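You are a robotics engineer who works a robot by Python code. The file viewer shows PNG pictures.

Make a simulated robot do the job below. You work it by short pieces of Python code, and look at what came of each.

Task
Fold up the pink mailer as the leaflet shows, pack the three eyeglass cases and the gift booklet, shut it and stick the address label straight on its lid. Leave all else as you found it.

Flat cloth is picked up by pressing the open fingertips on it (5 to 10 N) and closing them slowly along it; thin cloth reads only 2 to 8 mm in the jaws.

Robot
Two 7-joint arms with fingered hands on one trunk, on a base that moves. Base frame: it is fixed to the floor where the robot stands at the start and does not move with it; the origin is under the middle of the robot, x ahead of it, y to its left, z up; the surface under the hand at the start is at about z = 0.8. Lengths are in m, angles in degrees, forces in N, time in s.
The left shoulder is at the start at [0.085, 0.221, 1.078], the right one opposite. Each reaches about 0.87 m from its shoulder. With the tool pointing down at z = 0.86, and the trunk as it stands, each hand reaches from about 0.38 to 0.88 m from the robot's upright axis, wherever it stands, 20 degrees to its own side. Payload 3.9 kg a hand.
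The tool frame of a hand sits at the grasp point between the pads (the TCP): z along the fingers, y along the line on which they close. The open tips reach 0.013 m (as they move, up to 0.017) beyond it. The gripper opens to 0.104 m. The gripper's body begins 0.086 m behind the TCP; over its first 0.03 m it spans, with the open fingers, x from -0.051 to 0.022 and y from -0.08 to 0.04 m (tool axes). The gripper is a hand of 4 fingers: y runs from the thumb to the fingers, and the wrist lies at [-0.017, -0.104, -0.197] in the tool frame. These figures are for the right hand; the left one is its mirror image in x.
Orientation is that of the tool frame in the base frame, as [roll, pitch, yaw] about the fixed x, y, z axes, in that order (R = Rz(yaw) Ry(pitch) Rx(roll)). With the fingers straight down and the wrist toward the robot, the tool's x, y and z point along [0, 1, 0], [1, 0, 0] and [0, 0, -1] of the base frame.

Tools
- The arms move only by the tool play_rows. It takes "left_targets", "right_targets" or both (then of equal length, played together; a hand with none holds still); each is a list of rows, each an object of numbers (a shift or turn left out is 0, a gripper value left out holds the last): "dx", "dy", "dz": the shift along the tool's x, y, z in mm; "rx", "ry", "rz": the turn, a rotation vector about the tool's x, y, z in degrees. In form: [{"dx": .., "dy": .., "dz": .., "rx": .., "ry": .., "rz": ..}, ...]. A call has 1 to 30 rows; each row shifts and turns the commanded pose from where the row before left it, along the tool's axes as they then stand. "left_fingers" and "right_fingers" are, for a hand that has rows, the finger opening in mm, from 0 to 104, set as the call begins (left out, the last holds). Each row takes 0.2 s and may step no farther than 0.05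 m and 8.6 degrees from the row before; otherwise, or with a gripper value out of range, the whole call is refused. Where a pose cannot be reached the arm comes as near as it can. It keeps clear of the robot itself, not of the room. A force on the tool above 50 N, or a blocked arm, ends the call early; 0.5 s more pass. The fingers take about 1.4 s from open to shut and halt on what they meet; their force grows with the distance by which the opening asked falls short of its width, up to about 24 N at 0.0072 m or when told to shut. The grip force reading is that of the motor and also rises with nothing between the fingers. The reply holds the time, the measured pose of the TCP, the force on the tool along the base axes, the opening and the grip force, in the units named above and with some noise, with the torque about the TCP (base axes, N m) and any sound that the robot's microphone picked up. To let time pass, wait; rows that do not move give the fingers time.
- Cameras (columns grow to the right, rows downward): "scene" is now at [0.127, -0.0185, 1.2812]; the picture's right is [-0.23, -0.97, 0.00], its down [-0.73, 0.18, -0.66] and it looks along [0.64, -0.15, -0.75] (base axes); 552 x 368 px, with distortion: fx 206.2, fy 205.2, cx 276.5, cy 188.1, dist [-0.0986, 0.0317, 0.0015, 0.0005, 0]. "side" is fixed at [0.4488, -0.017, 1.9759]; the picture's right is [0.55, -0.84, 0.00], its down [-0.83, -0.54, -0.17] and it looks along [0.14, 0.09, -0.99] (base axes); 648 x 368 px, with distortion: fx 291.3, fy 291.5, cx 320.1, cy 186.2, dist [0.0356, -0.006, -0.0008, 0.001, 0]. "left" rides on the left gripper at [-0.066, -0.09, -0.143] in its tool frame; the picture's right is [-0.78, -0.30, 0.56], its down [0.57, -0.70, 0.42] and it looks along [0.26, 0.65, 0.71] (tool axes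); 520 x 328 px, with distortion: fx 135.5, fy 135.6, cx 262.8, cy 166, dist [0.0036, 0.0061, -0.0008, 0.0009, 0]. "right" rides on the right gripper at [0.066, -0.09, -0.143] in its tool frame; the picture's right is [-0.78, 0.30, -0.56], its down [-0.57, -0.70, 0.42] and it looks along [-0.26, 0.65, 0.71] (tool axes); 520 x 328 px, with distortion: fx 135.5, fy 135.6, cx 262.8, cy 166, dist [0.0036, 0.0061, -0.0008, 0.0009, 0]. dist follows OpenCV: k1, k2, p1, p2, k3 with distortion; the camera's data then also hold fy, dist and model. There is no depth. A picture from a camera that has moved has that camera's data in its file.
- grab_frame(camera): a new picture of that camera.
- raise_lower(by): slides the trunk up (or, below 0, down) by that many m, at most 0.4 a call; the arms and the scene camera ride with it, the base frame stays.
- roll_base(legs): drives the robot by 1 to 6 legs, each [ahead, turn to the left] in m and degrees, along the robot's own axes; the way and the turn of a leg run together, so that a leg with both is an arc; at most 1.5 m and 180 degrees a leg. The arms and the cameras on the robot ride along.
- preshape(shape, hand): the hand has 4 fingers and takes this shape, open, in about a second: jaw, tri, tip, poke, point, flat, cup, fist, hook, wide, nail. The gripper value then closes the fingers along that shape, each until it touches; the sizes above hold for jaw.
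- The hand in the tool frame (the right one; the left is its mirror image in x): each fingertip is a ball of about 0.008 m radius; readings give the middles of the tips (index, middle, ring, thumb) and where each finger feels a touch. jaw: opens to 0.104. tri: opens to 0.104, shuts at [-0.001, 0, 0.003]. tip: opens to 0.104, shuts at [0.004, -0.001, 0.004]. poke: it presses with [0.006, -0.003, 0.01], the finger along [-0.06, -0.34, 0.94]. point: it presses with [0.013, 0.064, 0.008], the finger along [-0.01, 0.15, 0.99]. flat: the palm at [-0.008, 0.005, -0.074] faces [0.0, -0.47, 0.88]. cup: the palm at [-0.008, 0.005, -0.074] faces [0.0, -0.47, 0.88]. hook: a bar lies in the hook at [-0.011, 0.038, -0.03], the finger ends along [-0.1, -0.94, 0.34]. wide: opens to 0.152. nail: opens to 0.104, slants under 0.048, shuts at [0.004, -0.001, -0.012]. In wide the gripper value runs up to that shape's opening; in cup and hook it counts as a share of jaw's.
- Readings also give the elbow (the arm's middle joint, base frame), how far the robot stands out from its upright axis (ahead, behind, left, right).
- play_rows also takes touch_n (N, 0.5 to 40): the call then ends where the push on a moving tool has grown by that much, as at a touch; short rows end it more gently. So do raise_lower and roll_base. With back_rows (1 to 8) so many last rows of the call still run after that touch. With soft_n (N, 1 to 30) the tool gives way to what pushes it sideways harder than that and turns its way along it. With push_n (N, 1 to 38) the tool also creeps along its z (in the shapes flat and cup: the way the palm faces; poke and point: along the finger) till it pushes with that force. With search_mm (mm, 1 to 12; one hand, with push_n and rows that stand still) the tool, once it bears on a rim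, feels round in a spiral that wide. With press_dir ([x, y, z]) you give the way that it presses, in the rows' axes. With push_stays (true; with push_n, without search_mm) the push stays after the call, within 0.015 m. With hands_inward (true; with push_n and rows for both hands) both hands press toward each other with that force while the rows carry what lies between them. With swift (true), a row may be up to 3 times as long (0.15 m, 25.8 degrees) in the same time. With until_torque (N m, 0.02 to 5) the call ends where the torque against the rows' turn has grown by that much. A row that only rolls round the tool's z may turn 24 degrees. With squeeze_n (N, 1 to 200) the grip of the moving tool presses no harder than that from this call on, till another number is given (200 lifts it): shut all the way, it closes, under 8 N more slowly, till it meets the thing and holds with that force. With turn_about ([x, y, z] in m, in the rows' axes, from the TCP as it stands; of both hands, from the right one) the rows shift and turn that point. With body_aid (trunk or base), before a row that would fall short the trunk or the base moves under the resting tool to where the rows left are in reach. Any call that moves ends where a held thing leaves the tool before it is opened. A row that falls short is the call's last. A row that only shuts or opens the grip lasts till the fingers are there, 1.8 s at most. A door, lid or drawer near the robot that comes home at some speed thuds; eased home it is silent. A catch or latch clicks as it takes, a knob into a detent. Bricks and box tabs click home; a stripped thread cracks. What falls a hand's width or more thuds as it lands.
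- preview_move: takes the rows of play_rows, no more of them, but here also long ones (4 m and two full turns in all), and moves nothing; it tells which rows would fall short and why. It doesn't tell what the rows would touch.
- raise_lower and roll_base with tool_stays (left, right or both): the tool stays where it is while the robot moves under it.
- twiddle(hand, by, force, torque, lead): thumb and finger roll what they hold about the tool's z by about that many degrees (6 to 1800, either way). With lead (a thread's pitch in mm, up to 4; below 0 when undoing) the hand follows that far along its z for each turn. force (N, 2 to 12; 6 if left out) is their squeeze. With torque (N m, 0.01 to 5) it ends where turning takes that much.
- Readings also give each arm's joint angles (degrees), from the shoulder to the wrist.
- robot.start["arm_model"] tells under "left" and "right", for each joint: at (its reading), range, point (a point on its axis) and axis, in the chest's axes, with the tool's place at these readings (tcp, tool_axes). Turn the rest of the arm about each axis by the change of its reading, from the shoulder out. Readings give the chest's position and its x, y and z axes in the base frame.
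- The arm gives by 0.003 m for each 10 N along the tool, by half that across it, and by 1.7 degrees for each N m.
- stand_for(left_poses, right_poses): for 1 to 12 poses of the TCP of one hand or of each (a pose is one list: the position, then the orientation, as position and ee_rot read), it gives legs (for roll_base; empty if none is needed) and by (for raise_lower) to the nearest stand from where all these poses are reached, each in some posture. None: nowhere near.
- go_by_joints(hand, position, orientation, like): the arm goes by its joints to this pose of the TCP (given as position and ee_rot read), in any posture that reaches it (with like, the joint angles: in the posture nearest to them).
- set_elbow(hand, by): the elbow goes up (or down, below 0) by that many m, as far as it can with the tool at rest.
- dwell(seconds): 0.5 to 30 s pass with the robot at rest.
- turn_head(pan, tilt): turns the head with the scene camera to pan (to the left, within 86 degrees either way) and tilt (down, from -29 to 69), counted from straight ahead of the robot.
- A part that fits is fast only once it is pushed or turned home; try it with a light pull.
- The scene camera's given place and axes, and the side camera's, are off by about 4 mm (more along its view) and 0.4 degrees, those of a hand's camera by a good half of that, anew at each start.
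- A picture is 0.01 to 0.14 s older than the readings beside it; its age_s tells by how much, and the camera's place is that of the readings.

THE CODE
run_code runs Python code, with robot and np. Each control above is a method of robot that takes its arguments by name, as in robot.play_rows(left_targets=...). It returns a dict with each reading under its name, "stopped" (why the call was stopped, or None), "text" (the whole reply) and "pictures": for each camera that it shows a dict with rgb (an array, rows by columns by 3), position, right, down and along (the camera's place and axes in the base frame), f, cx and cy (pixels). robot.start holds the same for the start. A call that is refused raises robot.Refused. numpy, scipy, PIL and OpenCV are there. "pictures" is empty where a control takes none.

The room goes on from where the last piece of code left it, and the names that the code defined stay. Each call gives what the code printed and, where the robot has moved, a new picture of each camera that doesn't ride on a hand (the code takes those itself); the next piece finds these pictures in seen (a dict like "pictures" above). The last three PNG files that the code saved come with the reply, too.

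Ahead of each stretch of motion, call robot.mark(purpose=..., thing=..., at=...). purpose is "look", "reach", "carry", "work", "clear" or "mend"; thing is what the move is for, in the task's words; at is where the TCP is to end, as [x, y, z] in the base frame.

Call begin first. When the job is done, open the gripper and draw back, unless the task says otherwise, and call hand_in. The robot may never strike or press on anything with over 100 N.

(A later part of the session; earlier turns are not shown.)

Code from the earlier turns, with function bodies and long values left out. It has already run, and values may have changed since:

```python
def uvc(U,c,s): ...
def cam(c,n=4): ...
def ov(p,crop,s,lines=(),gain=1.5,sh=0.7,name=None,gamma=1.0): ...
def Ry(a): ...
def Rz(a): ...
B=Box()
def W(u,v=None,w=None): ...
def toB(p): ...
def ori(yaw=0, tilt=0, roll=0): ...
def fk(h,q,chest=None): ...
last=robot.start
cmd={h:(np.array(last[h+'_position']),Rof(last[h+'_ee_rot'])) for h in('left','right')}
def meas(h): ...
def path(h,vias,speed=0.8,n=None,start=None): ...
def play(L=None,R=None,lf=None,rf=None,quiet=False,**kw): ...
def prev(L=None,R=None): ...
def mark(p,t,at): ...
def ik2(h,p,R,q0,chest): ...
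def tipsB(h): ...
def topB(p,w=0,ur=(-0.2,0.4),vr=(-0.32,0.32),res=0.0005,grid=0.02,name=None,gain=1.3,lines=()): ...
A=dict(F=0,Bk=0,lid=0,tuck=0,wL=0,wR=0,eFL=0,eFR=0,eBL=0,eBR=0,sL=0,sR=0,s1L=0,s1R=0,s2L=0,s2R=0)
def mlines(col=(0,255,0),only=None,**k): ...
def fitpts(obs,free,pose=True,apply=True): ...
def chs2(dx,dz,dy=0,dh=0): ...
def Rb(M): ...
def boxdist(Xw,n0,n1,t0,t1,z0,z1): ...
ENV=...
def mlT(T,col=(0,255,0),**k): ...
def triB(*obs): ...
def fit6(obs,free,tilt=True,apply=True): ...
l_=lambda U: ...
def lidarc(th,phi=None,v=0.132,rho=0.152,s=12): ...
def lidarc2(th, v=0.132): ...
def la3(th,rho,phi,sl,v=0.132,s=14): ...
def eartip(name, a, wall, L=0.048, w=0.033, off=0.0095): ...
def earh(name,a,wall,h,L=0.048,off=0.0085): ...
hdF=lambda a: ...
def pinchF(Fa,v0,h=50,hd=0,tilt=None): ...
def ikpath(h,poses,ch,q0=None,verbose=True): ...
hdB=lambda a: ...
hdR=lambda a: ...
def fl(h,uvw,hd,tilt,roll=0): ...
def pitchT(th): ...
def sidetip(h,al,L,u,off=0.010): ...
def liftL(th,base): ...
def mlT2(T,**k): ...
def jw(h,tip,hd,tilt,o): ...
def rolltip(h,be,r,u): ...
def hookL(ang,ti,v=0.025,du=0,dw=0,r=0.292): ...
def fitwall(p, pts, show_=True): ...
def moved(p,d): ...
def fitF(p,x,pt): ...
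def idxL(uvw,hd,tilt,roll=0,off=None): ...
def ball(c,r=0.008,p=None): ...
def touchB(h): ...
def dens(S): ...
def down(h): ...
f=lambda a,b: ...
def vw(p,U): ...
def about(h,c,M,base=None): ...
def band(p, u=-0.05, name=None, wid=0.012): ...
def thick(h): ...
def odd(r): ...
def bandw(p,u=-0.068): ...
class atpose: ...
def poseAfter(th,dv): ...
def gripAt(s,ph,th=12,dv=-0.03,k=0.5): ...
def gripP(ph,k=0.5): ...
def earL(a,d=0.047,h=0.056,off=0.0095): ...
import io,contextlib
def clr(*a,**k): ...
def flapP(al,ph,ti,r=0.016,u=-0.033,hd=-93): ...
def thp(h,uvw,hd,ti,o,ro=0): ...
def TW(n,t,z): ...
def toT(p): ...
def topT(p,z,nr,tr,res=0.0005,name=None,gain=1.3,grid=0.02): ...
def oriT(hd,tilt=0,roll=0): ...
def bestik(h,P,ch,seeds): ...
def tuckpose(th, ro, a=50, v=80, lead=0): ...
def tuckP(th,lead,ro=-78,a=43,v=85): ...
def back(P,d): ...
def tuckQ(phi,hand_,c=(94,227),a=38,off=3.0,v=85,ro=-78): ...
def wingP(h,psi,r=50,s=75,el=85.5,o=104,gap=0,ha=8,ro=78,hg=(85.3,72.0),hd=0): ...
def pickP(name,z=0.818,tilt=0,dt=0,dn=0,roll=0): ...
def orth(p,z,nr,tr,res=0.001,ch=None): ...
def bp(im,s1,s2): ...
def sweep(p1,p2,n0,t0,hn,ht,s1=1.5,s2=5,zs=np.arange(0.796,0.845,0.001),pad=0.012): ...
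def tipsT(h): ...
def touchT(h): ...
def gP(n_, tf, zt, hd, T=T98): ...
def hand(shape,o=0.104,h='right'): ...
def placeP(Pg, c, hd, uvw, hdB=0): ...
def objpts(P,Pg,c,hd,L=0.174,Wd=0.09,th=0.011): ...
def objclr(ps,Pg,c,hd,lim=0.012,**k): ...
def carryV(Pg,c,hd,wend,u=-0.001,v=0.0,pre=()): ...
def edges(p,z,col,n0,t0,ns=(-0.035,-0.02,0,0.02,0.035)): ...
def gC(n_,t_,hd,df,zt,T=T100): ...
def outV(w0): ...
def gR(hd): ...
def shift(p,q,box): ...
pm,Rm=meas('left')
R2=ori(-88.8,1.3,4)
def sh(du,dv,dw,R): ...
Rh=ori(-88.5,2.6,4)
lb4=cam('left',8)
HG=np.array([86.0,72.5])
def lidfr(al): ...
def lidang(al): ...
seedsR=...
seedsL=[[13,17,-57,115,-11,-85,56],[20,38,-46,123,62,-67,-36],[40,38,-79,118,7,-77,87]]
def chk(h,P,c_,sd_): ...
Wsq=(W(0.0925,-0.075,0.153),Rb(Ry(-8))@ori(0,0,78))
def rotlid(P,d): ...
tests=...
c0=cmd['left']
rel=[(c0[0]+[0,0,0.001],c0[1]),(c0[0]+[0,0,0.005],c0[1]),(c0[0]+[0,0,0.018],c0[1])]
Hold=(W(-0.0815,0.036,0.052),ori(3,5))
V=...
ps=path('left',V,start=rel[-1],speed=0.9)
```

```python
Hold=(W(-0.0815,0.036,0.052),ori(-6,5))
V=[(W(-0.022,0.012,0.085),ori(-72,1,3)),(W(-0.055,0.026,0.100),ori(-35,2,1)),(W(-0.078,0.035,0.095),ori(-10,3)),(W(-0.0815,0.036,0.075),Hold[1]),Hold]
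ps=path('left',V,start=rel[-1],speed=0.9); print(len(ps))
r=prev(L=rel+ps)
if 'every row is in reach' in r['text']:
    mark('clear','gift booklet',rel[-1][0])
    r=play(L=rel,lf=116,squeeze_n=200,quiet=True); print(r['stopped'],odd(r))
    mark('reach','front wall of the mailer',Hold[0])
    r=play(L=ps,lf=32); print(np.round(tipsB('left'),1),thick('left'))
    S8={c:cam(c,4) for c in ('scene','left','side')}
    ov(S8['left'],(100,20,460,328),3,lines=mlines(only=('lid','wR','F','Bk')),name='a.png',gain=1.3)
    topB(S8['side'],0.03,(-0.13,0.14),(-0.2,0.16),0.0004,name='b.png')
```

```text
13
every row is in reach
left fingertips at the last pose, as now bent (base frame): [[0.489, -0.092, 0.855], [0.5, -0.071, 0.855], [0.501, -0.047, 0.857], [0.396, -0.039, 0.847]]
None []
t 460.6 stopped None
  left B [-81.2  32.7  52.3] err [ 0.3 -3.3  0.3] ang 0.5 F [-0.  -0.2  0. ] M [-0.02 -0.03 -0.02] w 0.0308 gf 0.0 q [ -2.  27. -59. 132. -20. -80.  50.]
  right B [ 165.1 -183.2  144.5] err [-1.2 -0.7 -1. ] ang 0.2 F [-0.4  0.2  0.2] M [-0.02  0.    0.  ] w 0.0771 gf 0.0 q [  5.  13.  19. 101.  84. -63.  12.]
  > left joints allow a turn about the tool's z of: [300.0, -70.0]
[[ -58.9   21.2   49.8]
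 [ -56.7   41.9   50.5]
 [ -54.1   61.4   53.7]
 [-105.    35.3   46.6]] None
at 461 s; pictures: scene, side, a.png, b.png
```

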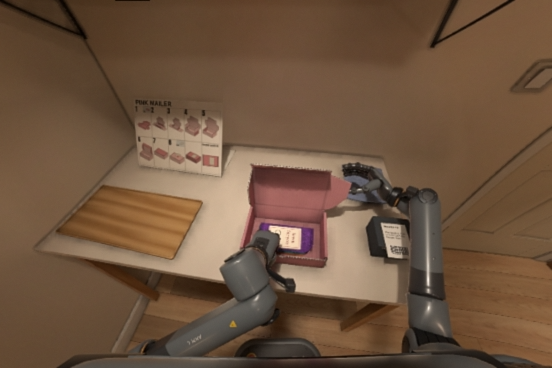

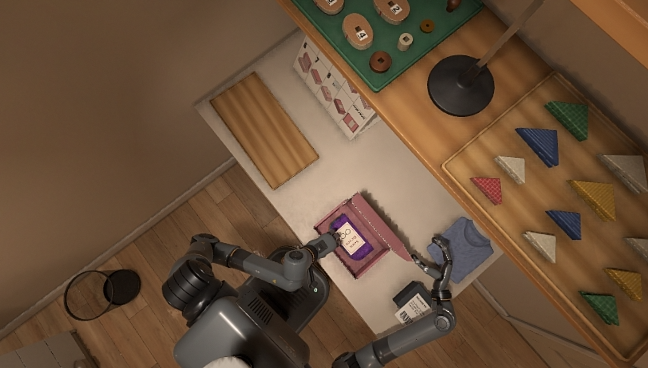

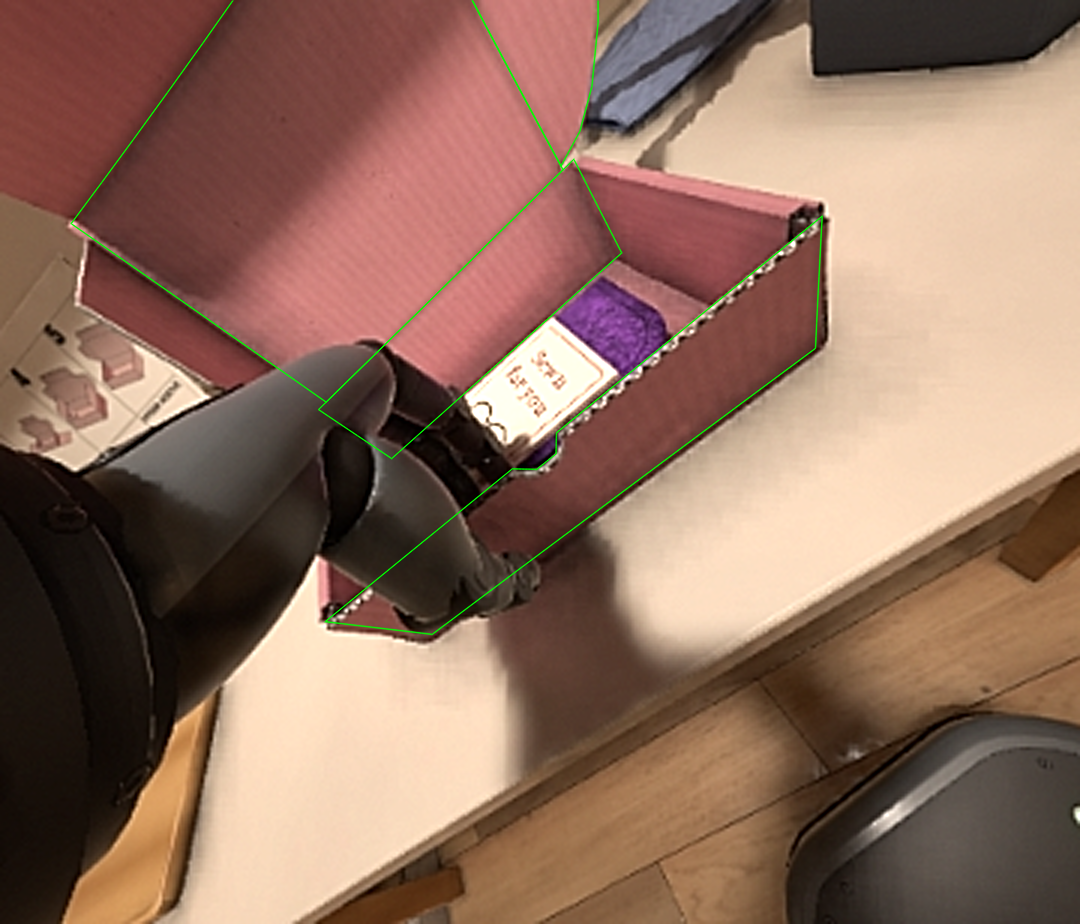

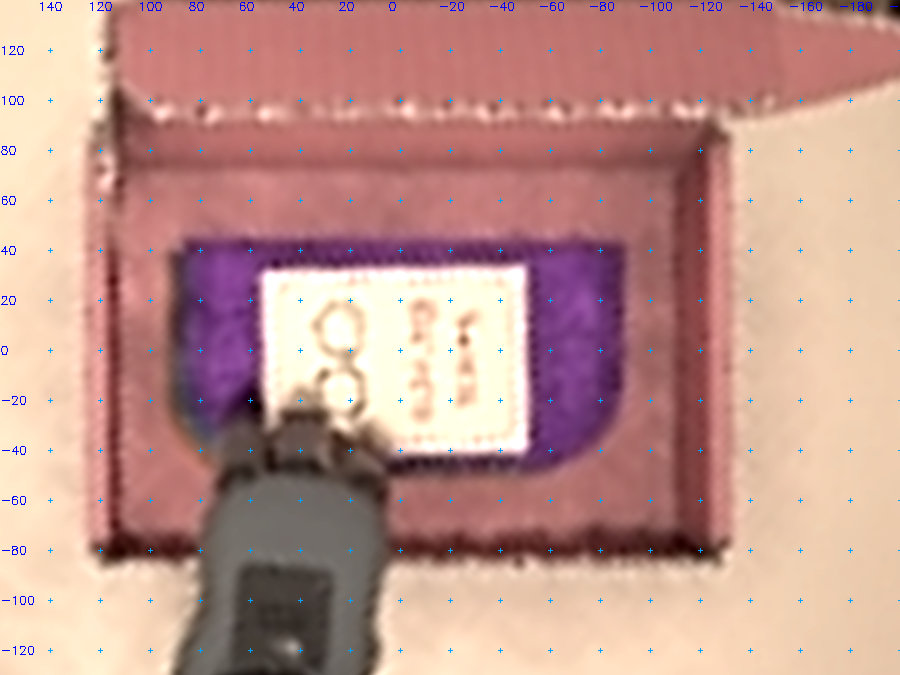

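```python
mark('work','mailer (hold it down)',Hold[0])
r=play(L=[cmd['left']]*4,lf=0); print(thick('left'))
r=play(L=[cmd['left']]*5,push_n=14,push_stays=True,press_dir=down('left')); print(thick('left'))
S8={c:cam(c,4) for c in ('scene','left','right','side')}
k=dict(only=('lid','wR','wL','tuck','F','Bk'))
ov(S8['left'],(100,0,460,300),3,lines=mlines(**k),name='a.png',gain=1.3)
ov(S8['right'],(60,40,420,328),3,lines=mlines(**k),name='b.png',gain=1.3)
ov(S8['side'],(300,170,460,300),6,lines=mlines(**k),name='c.png',gain=1.2)
print(np.round(tipsB('right'),1))
```

```text
t 462.8 stopped None
  left B [-81.2  32.5  52.5] err [ 0.3 -3.5  0.5] ang 0.5 F [ 0.9 -0.3 -0.3] M [-0.01 -0.03  0.  ] w 0.0 gf 23.7 q [ -2.  27. -59. 132. -20. -80.  50.]
  right B [ 165.1 -183.2  144.6] err [-1.2 -0.7 -0.9] ang 0.2 F [ 0.7 -0.4 -0.5] M [ 0.   -0.04  0.03] w 0.0771 gf 0.0 q [  5.  13.  19. 101.  84. -63.  12.]
  > left_mean force: [0.23, -0.23, 0.21]
  > left_touch: [[-0.008, 0.0007, 0.0045], [0.0109, -0.0023, 0.0027], [0.0285, -0.0041, 0.0012], [0.0011, -0.0041, 0.0022]]
  > right_mean force: [-0.02, 0.05, -0.08]
  > left joints allow a turn about the tool's z of: [300.0, -70.0]
[(-81.0, 24.4, 48.1), (-82.2, 43.5, 49.6), (-82.4, 61.2, 51.0), (-85.0, 33.9, 50.0)]
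t 464.0 stopped None
  left B [-81.2  34.5  51.4] err [ 0.3 -1.5 -0.6] ang 0.4 F [-1.4  2.4 14.4] M [ 0.03 -0.01 -0.03] w 0.0 gf 23.7 q [ -2.  27. -59. 132. -20. -79.  50.]
  right B [ 163.8 -183.2  146.3] err [-2.4 -0.6  0.8] ang 0.2 F [ 0.3  0.2 -0.2] M [ 0.01 -0.02  0.  ] w 0.0771 gf 0.1 q [  5.  13.  19. 101.  84. -63.  12.]
  > left_mean force: [0.13, 0.78, 12.13]
  > left_still pressing with: 14
  > left_touch: [[-0.0078, 0.0006, 0.0048], [0.0111, -0.0022, 0.0028], [0.0286, -0.004, 0.0007], [0.0009, -0.0042, 0.0019]]
  > right_mean force: [0.07, 0.02, -0.03]
  > left joints allow a turn about the tool's z of: [300.0, -60.0]
[(-81.0, 26.6, 46.7), (-82.0, 45.7, 48.4), (-82.2, 63.3, 50.3), (-85.1, 35.8, 49.1)]
[[ 207.3 -177.8  162.9]
 [ 210.9 -182.2  141.7]
 [ 214.  -191.3  119.1]
 [ 117.2 -180.3  139.7]]
at 464 s; pictures: scene, side, a.png, b.png, c.png
```

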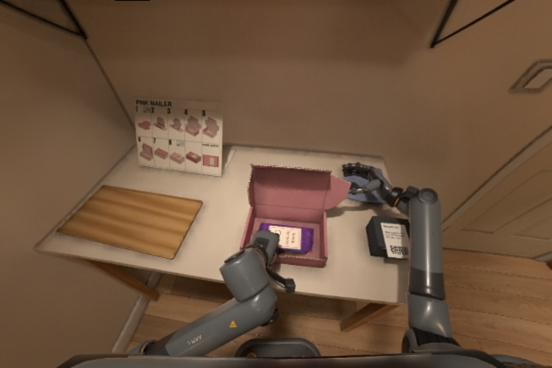

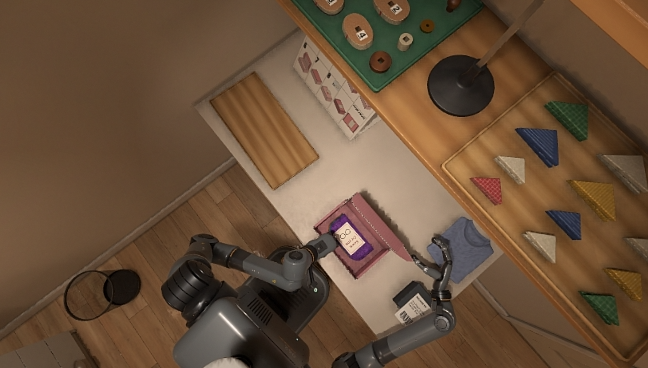

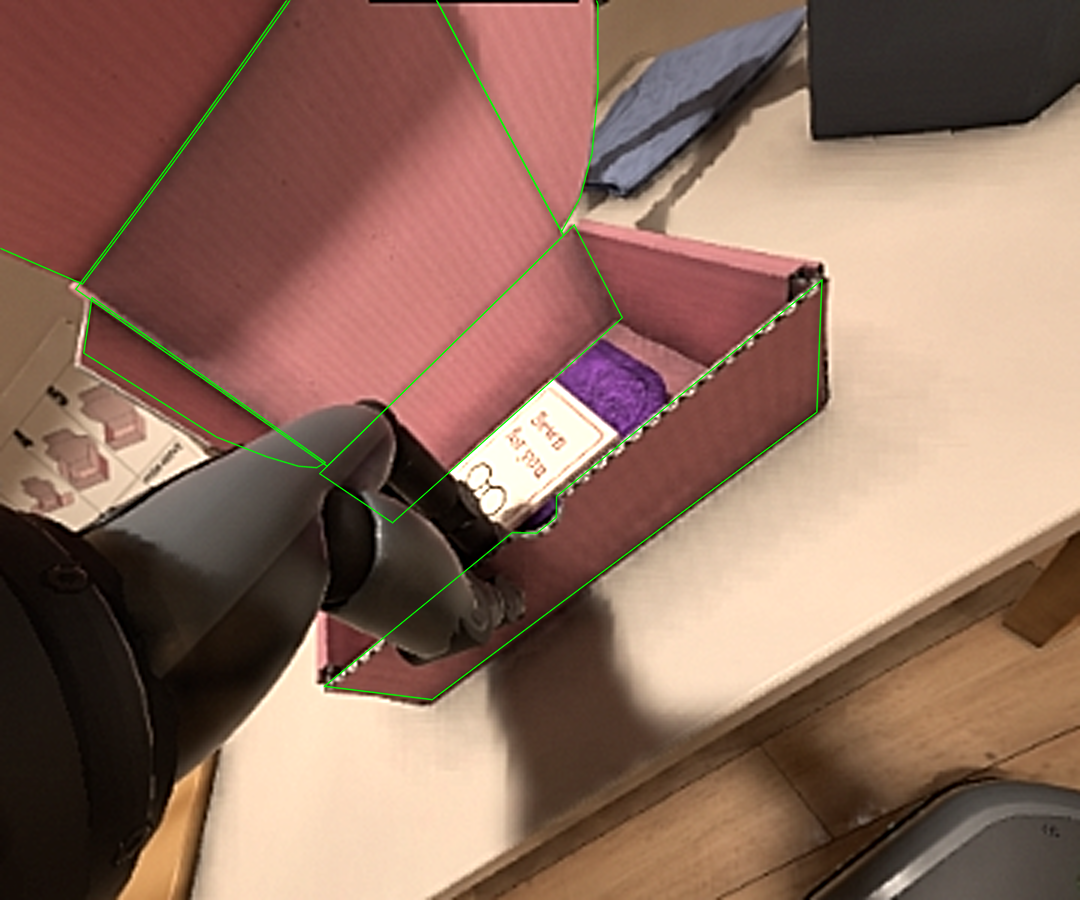

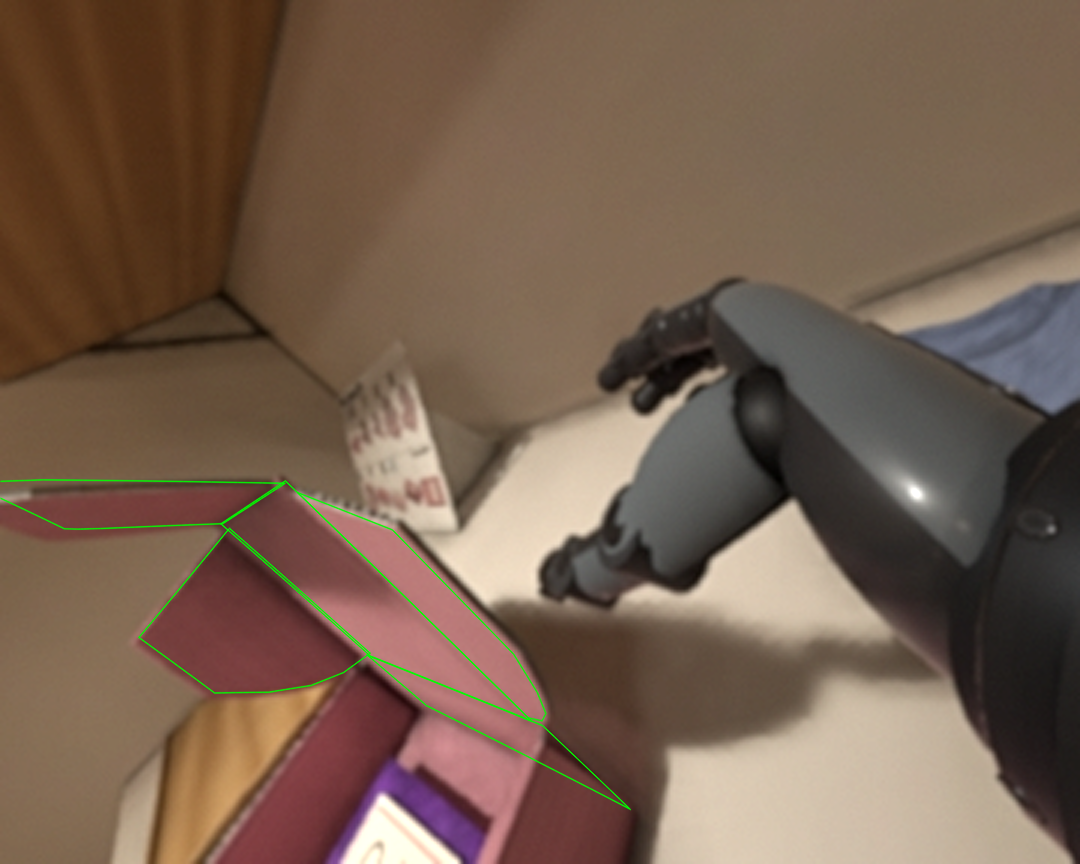

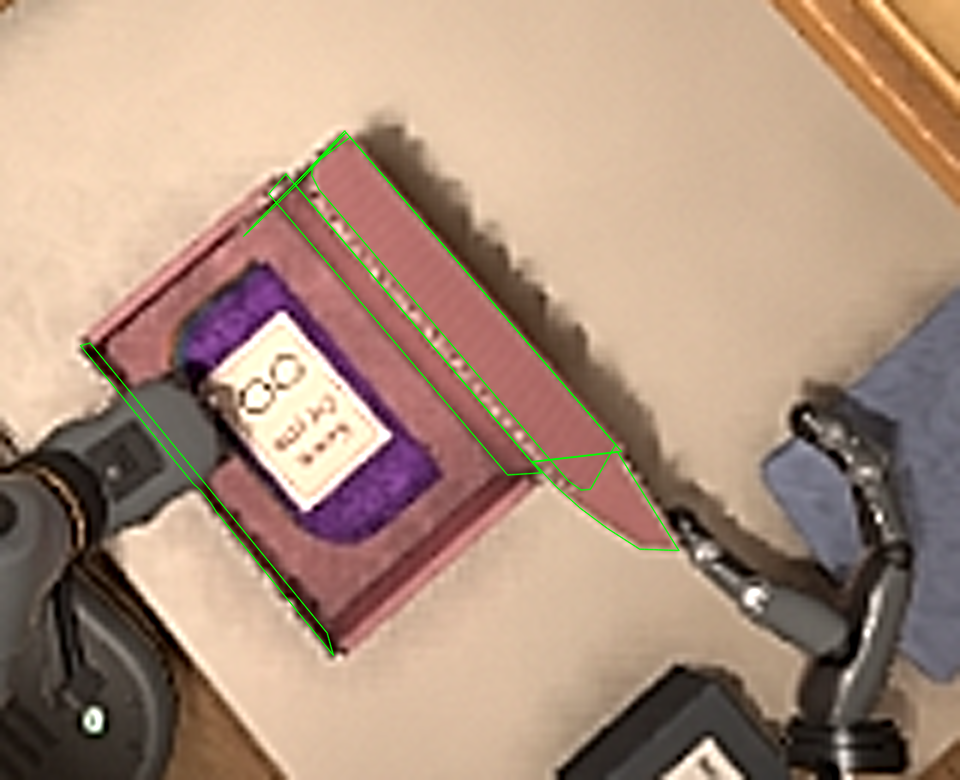

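```python
ENV['label']=(0.468,0.6,-0.33,-0.25,0.872,0.886)
psis=[0,0,2,12,25,39,54,69,84,99,113,126,137,143]
gaps=[15,11,3,0,0,0,0,0,0,0,0,0,0,0]
rs=[64,58,54,54,54,54,53,51,50,49,48,47,46,46];ss=[69,69,69,68,68,68,69,70,72,74,76,78,80,81]
ros=[77,75,73,71,69,66,64,62,60,58,56,55,54,54];os_=[66,55]+[52]*12
psG=[wingP('right',p,r=r_,s=s_,el=85.5,o=o_,gap=g_,ro=ro_,ha=6) for p,r_,s_,g_,ro_,o_ in zip(psis,rs,ss,gaps,ros,os_)]
print(np.round(toB(cmd['right'][0])*1000),[np.round(toB(p[0])*1000).tolist() for p in psG])
Lh=('left','jaw',0.003,meas('left'))
t1=clr('right',psG,'jaw',0.052,angs=[{'lid':0,'wR':p} for p in psis],lim=0.010,other=Lh)
Wsq=(W(0.090,-0.074,0.156),psG[-1][1])
def pullP(P,d,dh,hg=(83,74)):
    p=about('right',(hg[0]/1000,0,hg[1]/1000),Ry(-d),base=P)[0]; return (p,Rb(Ry(-dh))@P[1])
ds=[3,9,16,23,30,37,43,47,49]
psP=[pullP(Wsq,d,0.78*d) for d in ds]
t2=clr('right',psP,'jaw',0.006,angs=[{'lid':d,'wR':178} for d in ds],lim=0.03,skip=('lid','wR'),other=Lh)
r=prev(R=psG+[Wsq]+psP)
o=ikpath('right',(psG+[Wsq]+psP)[::3],chs2(0,0))
```

```text
[ 166. -183.  145.] [[156.0, -177.0, 144.0], [147.0, -171.0, 143.0], [136.0, -168.0, 144.0], [123.0, -168.0, 144.0], [111.0, -167.0, 145.0], [98.0, -162.0, 146.0], [88.0, -153.0, 148.0], [81.0, -141.0, 150.0], [76.0, -128.0, 152.0], [75.0, -115.0, 154.0], [77.0, -104.0, 156.0], [81.0, -94.0, 158.0], [87.0, -86.0, 160.0], [90.0, -82.0, 160.0]]
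    right ('thumb', 'wR') ((1, 5), '..', (2, -5), '..', (13, 2))
    right ('index', 'lid') [(8, 10), (9, 6), (10, 8)]
    right ('index', 'wR') [(8, 10), (9, 7)]
    right ('palm', 'tuck') ((0, 16), '..', (0, 16), '..', (8, 21))
    right ('index', 'tuck') ((0, 17), '..', (0, 17), '..', (8, 27))
    right ('thumb', 'tuck') [(3, 29), (4, 28), (5, 27), (6, 26), (7, 25), (8, 25)]
every row is in reach
right fingertips at the last pose, as now bent (base frame): [[0.544, -0.194, 0.973], [0.553, -0.211, 0.961], [0.559, -0.23, 0.95], [0.485, -0.183, 0.903]]
    0 [  1.  27.   8. 102.  95. -49.  14.] 0.0
    1 [ -6.  29.   5. 113.  86. -47.  21.] 0.0
    2 [-12.  34.   1. 124.  73. -42.  31.] 0.0
    3 [ -2.  72. -32. 125.  16.  -8. 105.] 0.0
    4 [  6.  68. -36. 127.  18. -19. 101.] 0.0
    5 [  5.  64. -36. 126.  14. -20. 100.] 0.0
    6 [-10.  51. -30. 124. -16.  -9. 102.] 0.0
    7 [-22.  31. -23. 119. -27.   8.  84.] 0.0
at 464 s; pictures: scene, side
```

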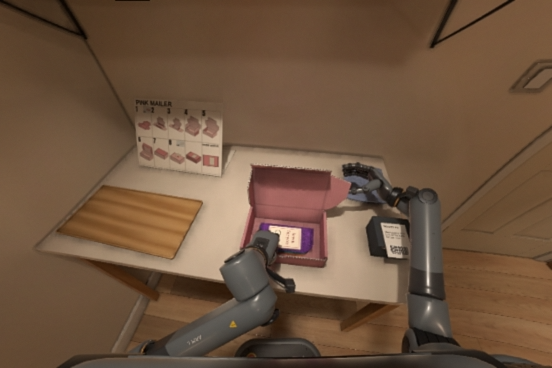

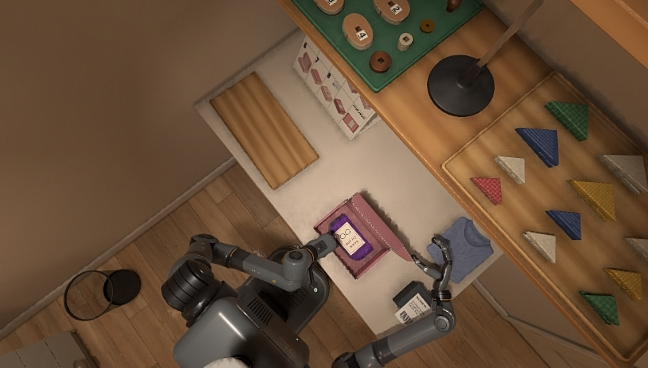

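```python
def armclr(h,qs,chest=None,lim=0.03):
    out={}
    for i,q in enumerate(qs):
        t,Q,pts=fk(h,q,chest); X=np.vstack([np.linspace(pts[3],pts[5],8),np.linspace(pts[1],pts[3],6)])
        for k_,e in ENV.items():
            d=boxdist(X,*e).min()-0.05
            if d<lim: out.setdefault(k_,[]).append((i,int(d*1000)))
    print('   arm',h,out or 'clear')
armclr('right',[x[0] for x in o])
os_=[67,58]+[56]*12
psG=[wingP('right',p,r=r_,s=s_,el=85.5,o=o_,gap=g_,ro=ro_,ha=6) for p,r_,s_,g_,ro_,o_ in zip(psis,rs,ss,gaps,ros,os_)]
mark('work','right wing of the mailer lid',Wsq[0])
r=play(R=psG,rf=56)
print(thick('right')); print(np.round(tipsB('right'),1))
S8={c:cam(c,4) for c in ('scene','left','right')}
k=dict(only=('lid','wR','wL','tuck','F','Bk'),wR=143)
ov(S8['left'],(100,0,460,300),3,lines=mlines(**k),name='a.png',gain=1.3)
ov(S8['right'],(60,40,420,328),3,lines=mlines(**k),name='b.png',gain=1.3)
```

```text
arm right {'disp': [(0, 28)], 'label': [(0, 24)]}
t 467.3 stopped None
  left B [-80.5  34.5  50.2] err [ 1.  -1.5 -1.8] ang 0.6 F [ 3.2  0.6 13.9] M [-0.03 -0.01  0.01] w 0.0 gf 24.1 q [ -2.  27. -59. 132. -20. -79.  50.]
  right B [ 91.4 -82.4 161.9] err [-0.4 -0.   1.4] ang 0.2 F [-1.7 -1.6 -0.8] M [-0.03 -0.04  0.08] w 0.0556 gf 0.0 q [ -5.  12.  -6. 129.  39. -61.  38.]
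  > left_still pressing with: 14
  > left_touch: [[-0.0078, 0.0, 0.0057], [0.0097, -0.0028, 0.0021], [0.0291, -0.0048, -0.0006], [0.0004, -0.0043, 0.0013]]
  > right_touch: [-, -, -, [0.0026, -0.0318, 0.0077]]
  > right joints allow a turn about the tool's z of: [70.0, -210.0]
[None, None, None, (60.0, -74.6, 156.2)]
[[ 126.   -72.5  171.4]
 [ 129.   -85.9  154.8]
 [ 129.5 -102.4  138.8]
 [  54.9  -79.8  157.2]]
at 467 s; pictures: scene, side, a.png, b.png
```

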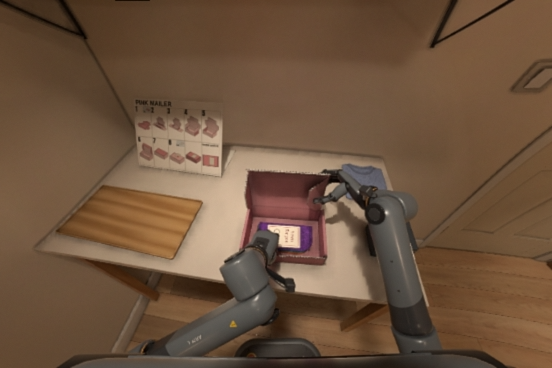

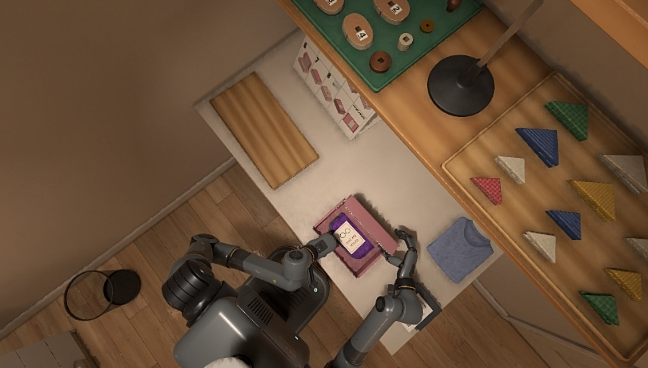

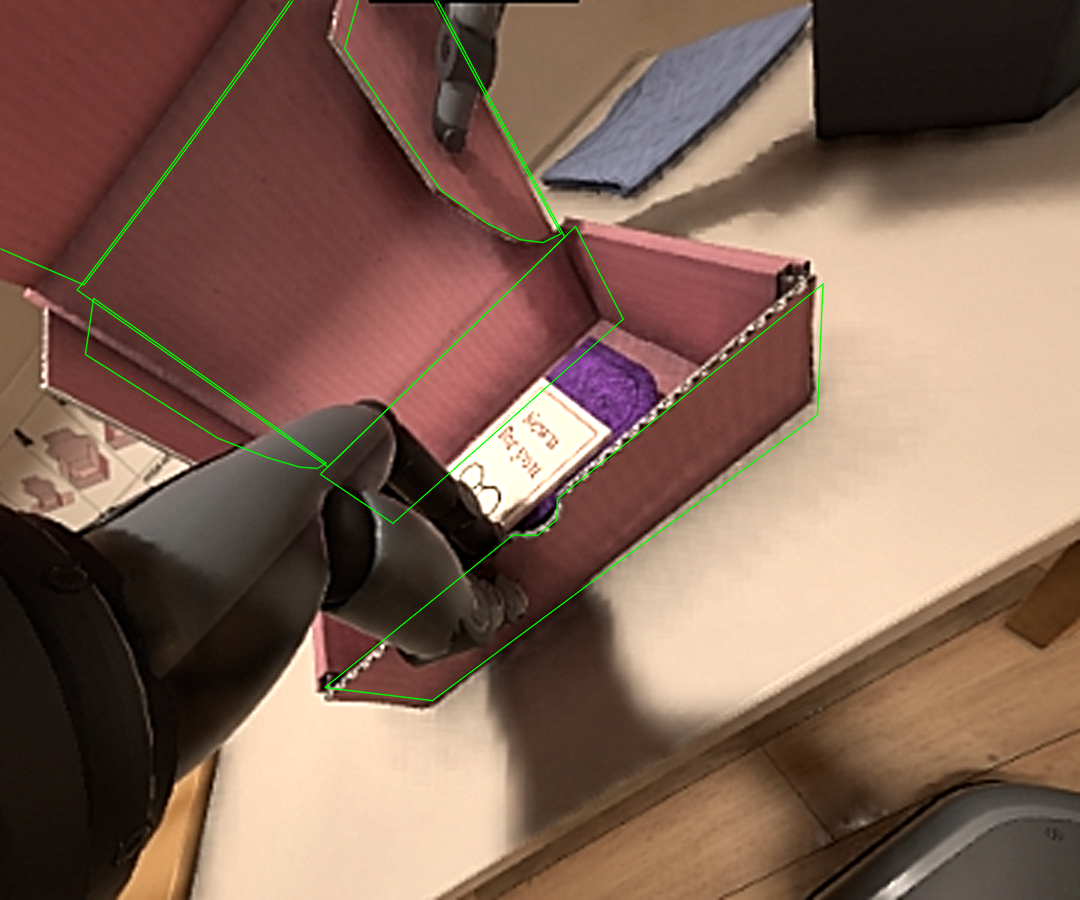

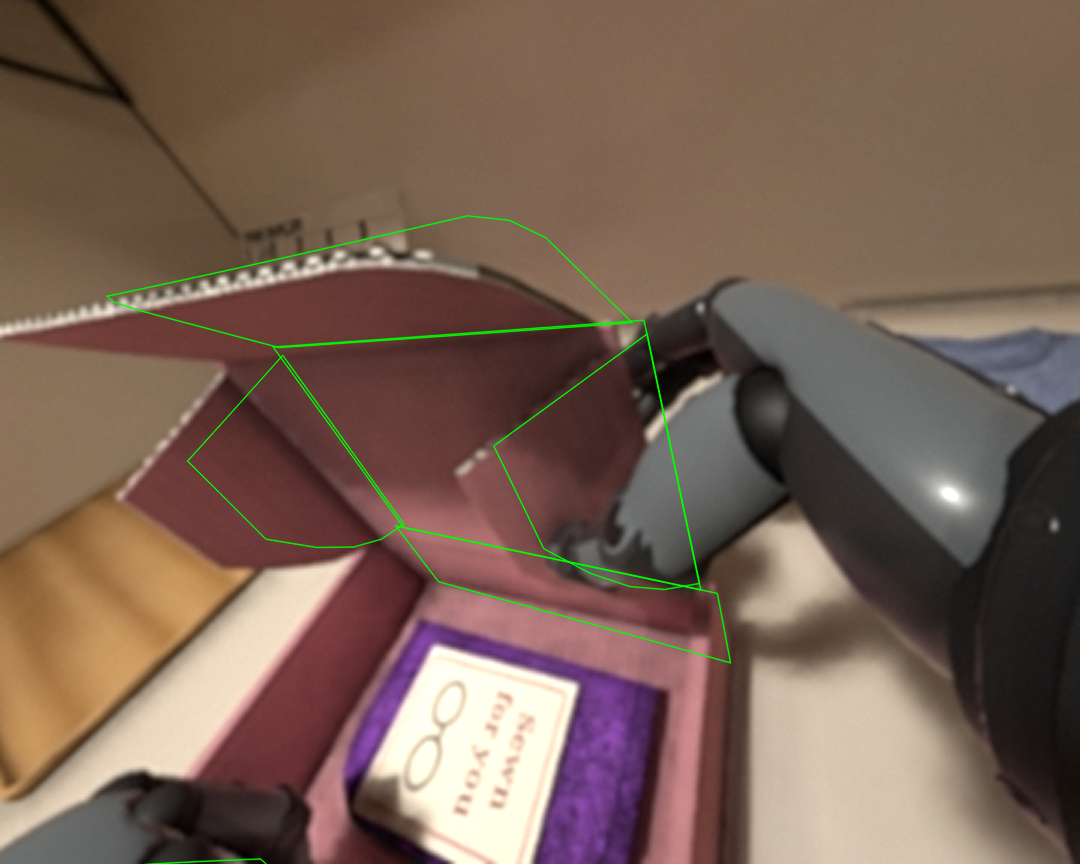

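```python
A['wR']=140
pl,pr=S8['left'],S8['right']
L_=lambda U:uvc(U,(100,0),3); R__=lambda U:uvc(U,(60,40),3)
obs=[(pl,'F',(-151.5,-120),L_((812,280))),(pl,'F',(-151.5,120),L_((325,695))),(pl,'F',(-79,-122,-3),L_((812,400))),(pl,'F',(-79,122,-3),L_((430,708))),
(pl,'lid',(308,111.5),L_((28,293))),(pl,'wL',(279,176),L_((45,388))),(pl,'wR',(279,-176),L_((333,36))),(pl,'lid',(153,-111.5),L_((559,232))),
(pr,'lid',(308,111.5),R__((222,362))),(pr,'wL',(279,176),R__((120,497))),(pr,'wR',(279,-176),R__((458,473))),(pr,'lid',(308,-111.5),R__((618,328))),(pr,'lid',(153,111.5),R__((370,545))),(pr,'base',(78,114),R__((423,578)))]
x=fitpts(obs,['lid','wL','wR','Bk'])
k=dict(only=('lid','wR','wL','tuck','F','Bk'))
ov(S8['left'],(100,0,460,300),3,lines=mlines(**k),name='a.png',gain=1.3)
ov(S8['right'],(60,40,420,328),3,lines=mlines(**k),name='b.png',gain=1.3)
ov(S8['scene'],(220,150,380,290),6,lines=mlines(**k),name='c.png',gain=1.3)
print(np.round(tipsB('right'),1),thick('right'))
```

```text
du,dv,dyaw [1.17 2.33 2.92] {'lid': np.float64(-9.4), 'wL': np.float64(89.0), 'wR': np.float64(139.5), 'Bk': np.float64(95.0)} res [-1.6 -1.8  1.  -0.   1.1  1.6  1.8  2.   4.3  3.5  0.3  0.2  1.6  1.7  0.2  3.7  0.7  0.8 -0.  -0.2  0.5  1.1 -1.5  0.   3.3  0.2  3.6  2.7]
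[[ 120.9  -81.1  171.4]
 [ 123.2  -94.7  154.8]
 [ 122.8 -111.2  138.8]
 [  49.5  -84.8  157.2]] [None, None, None, (54.9, -79.8, 156.2)]
at 467 s; pictures: a.png, b.png, c.png
```

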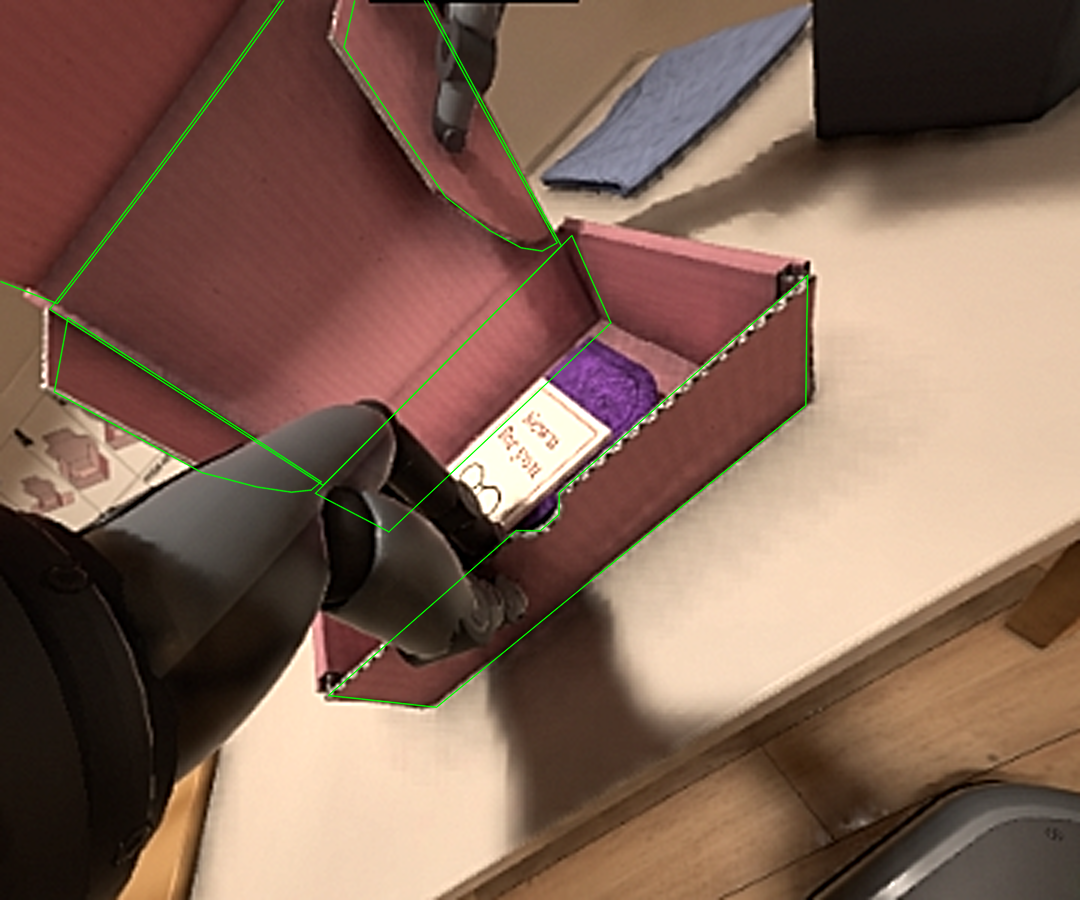

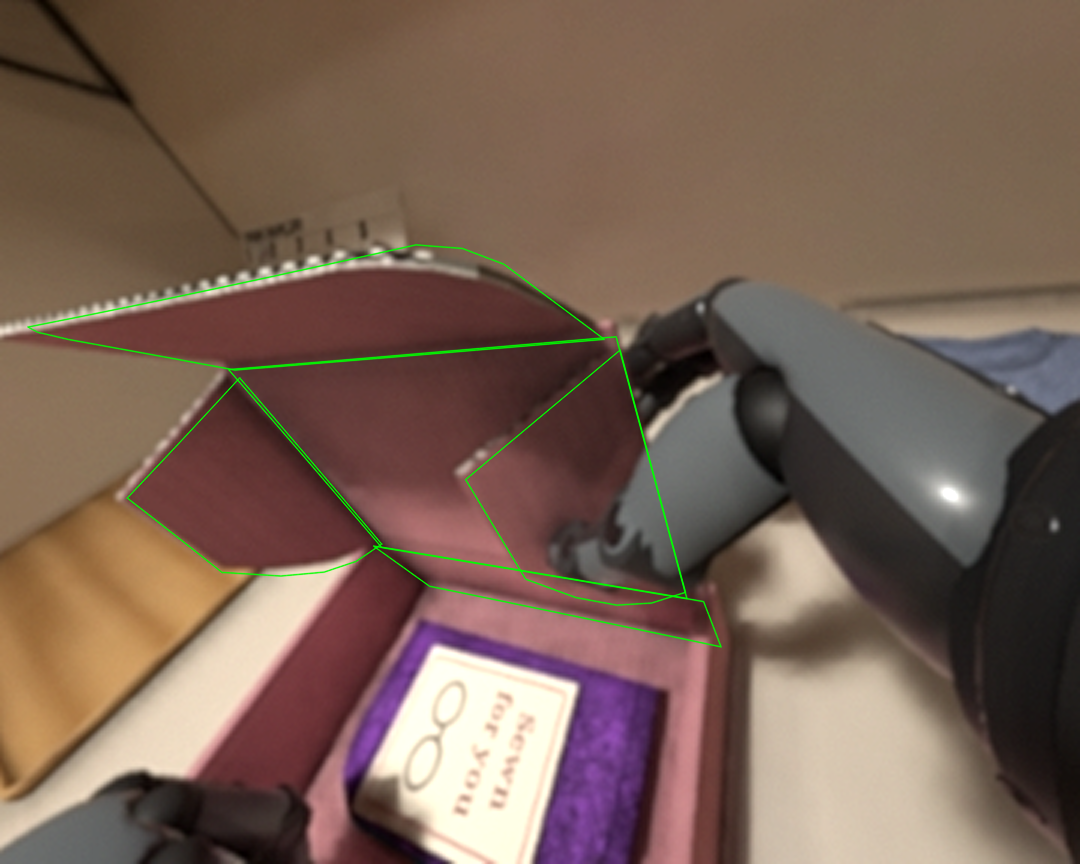

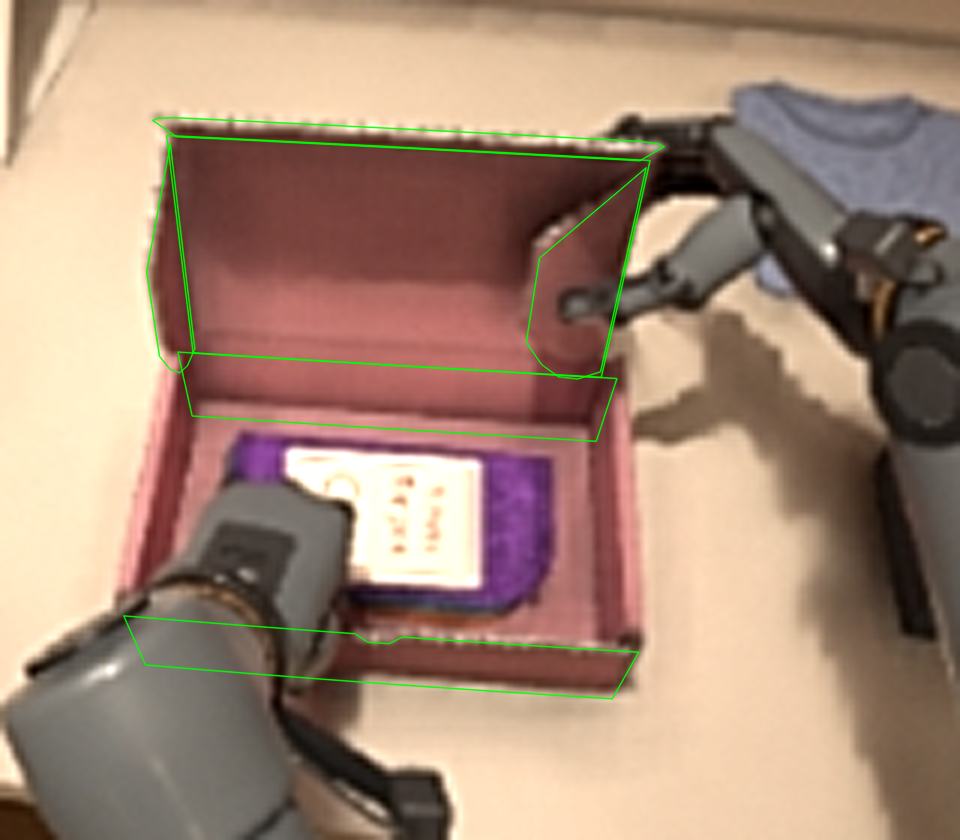

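```python
c0=cmd['right']; pb=toB(c0[0])*1000; print(np.round(pb,1))
Wsq=(W((pb+[-8,9,0])/1000),Rb(Rz(2.9))@c0[1])
ps=path('right',[Wsq],n=4)+[Wsq]*6
r=play(R=ps,rf=0,squeeze_n=12)
print(thick('right')); print(np.round(tipsB('right'),1))
S9={c:cam(c,4) for c in ('scene','left','right')}
k=dict(only=('lid','wR','wL','tuck','F','Bk'),wR=175)
ov(S9['left'],(100,0,460,300),3,lines=mlines(**k),name='a.png',gain=1.3)
ov(S9['right'],(60,40,420,328),3,lines=mlines(**k),name='b.png',gain=1.3)
```

```text
[ 86.2 -89.2 160.5]
t 469.8 stopped None
  left B [-80.5  36.3  50.1] err [ 0.4 -1.5 -1.9] ang 0.6 F [ 1.5  0.5 12.9] M [-0.01  0.02  0.02] w 0.0 gf 24.1 q [ -2.  27. -59. 132. -20. -79.  50.]
  right B [ 78.  -79.6 161.5] err [-0.1  0.7  1. ] ang 0.2 F [ 0.2  1.7 -0.1] M [ 0.01  0.01 -0.01] w 0.0134 gf 10.8 q [ -5.  13.  -6. 129.  42. -61.  36.]
  > left_mean force: [3.66, 0.29, 13.28]
  > left_still pressing with: 14
  > left_touch: [[-0.0086, -0.0002, 0.0041], [0.0103, -0.0028, 0.0031], [0.0287, -0.005, -0.0003], [0.0003, -0.0043, 0.0026]]
  > right_mean force: [-0.32, -0.55, 0.06]
  > right_touch: [[0.0067, -0.003, 0.0016], [-0.0109, -0.0037, 0.0019], [-0.0291, -0.0038, -0.0003], [0.0011, -0.0144, 0.0028]]
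  > right joints allow a turn about the tool's z of: [120.0, -210.0]
[(74.6, -74.3, 165.6), (75.4, -84.4, 151.2), (76.8, -96.9, 137.9), (63.8, -76.6, 159.2)]
[[ 81.7 -73.4 166.7]
 [ 82.1 -84.4 151.7]
 [ 82.3 -97.1 137.7]
 [ 56.4 -77.8 158.6]]
at 470 s; pictures: scene, side, a.png, b.png
```

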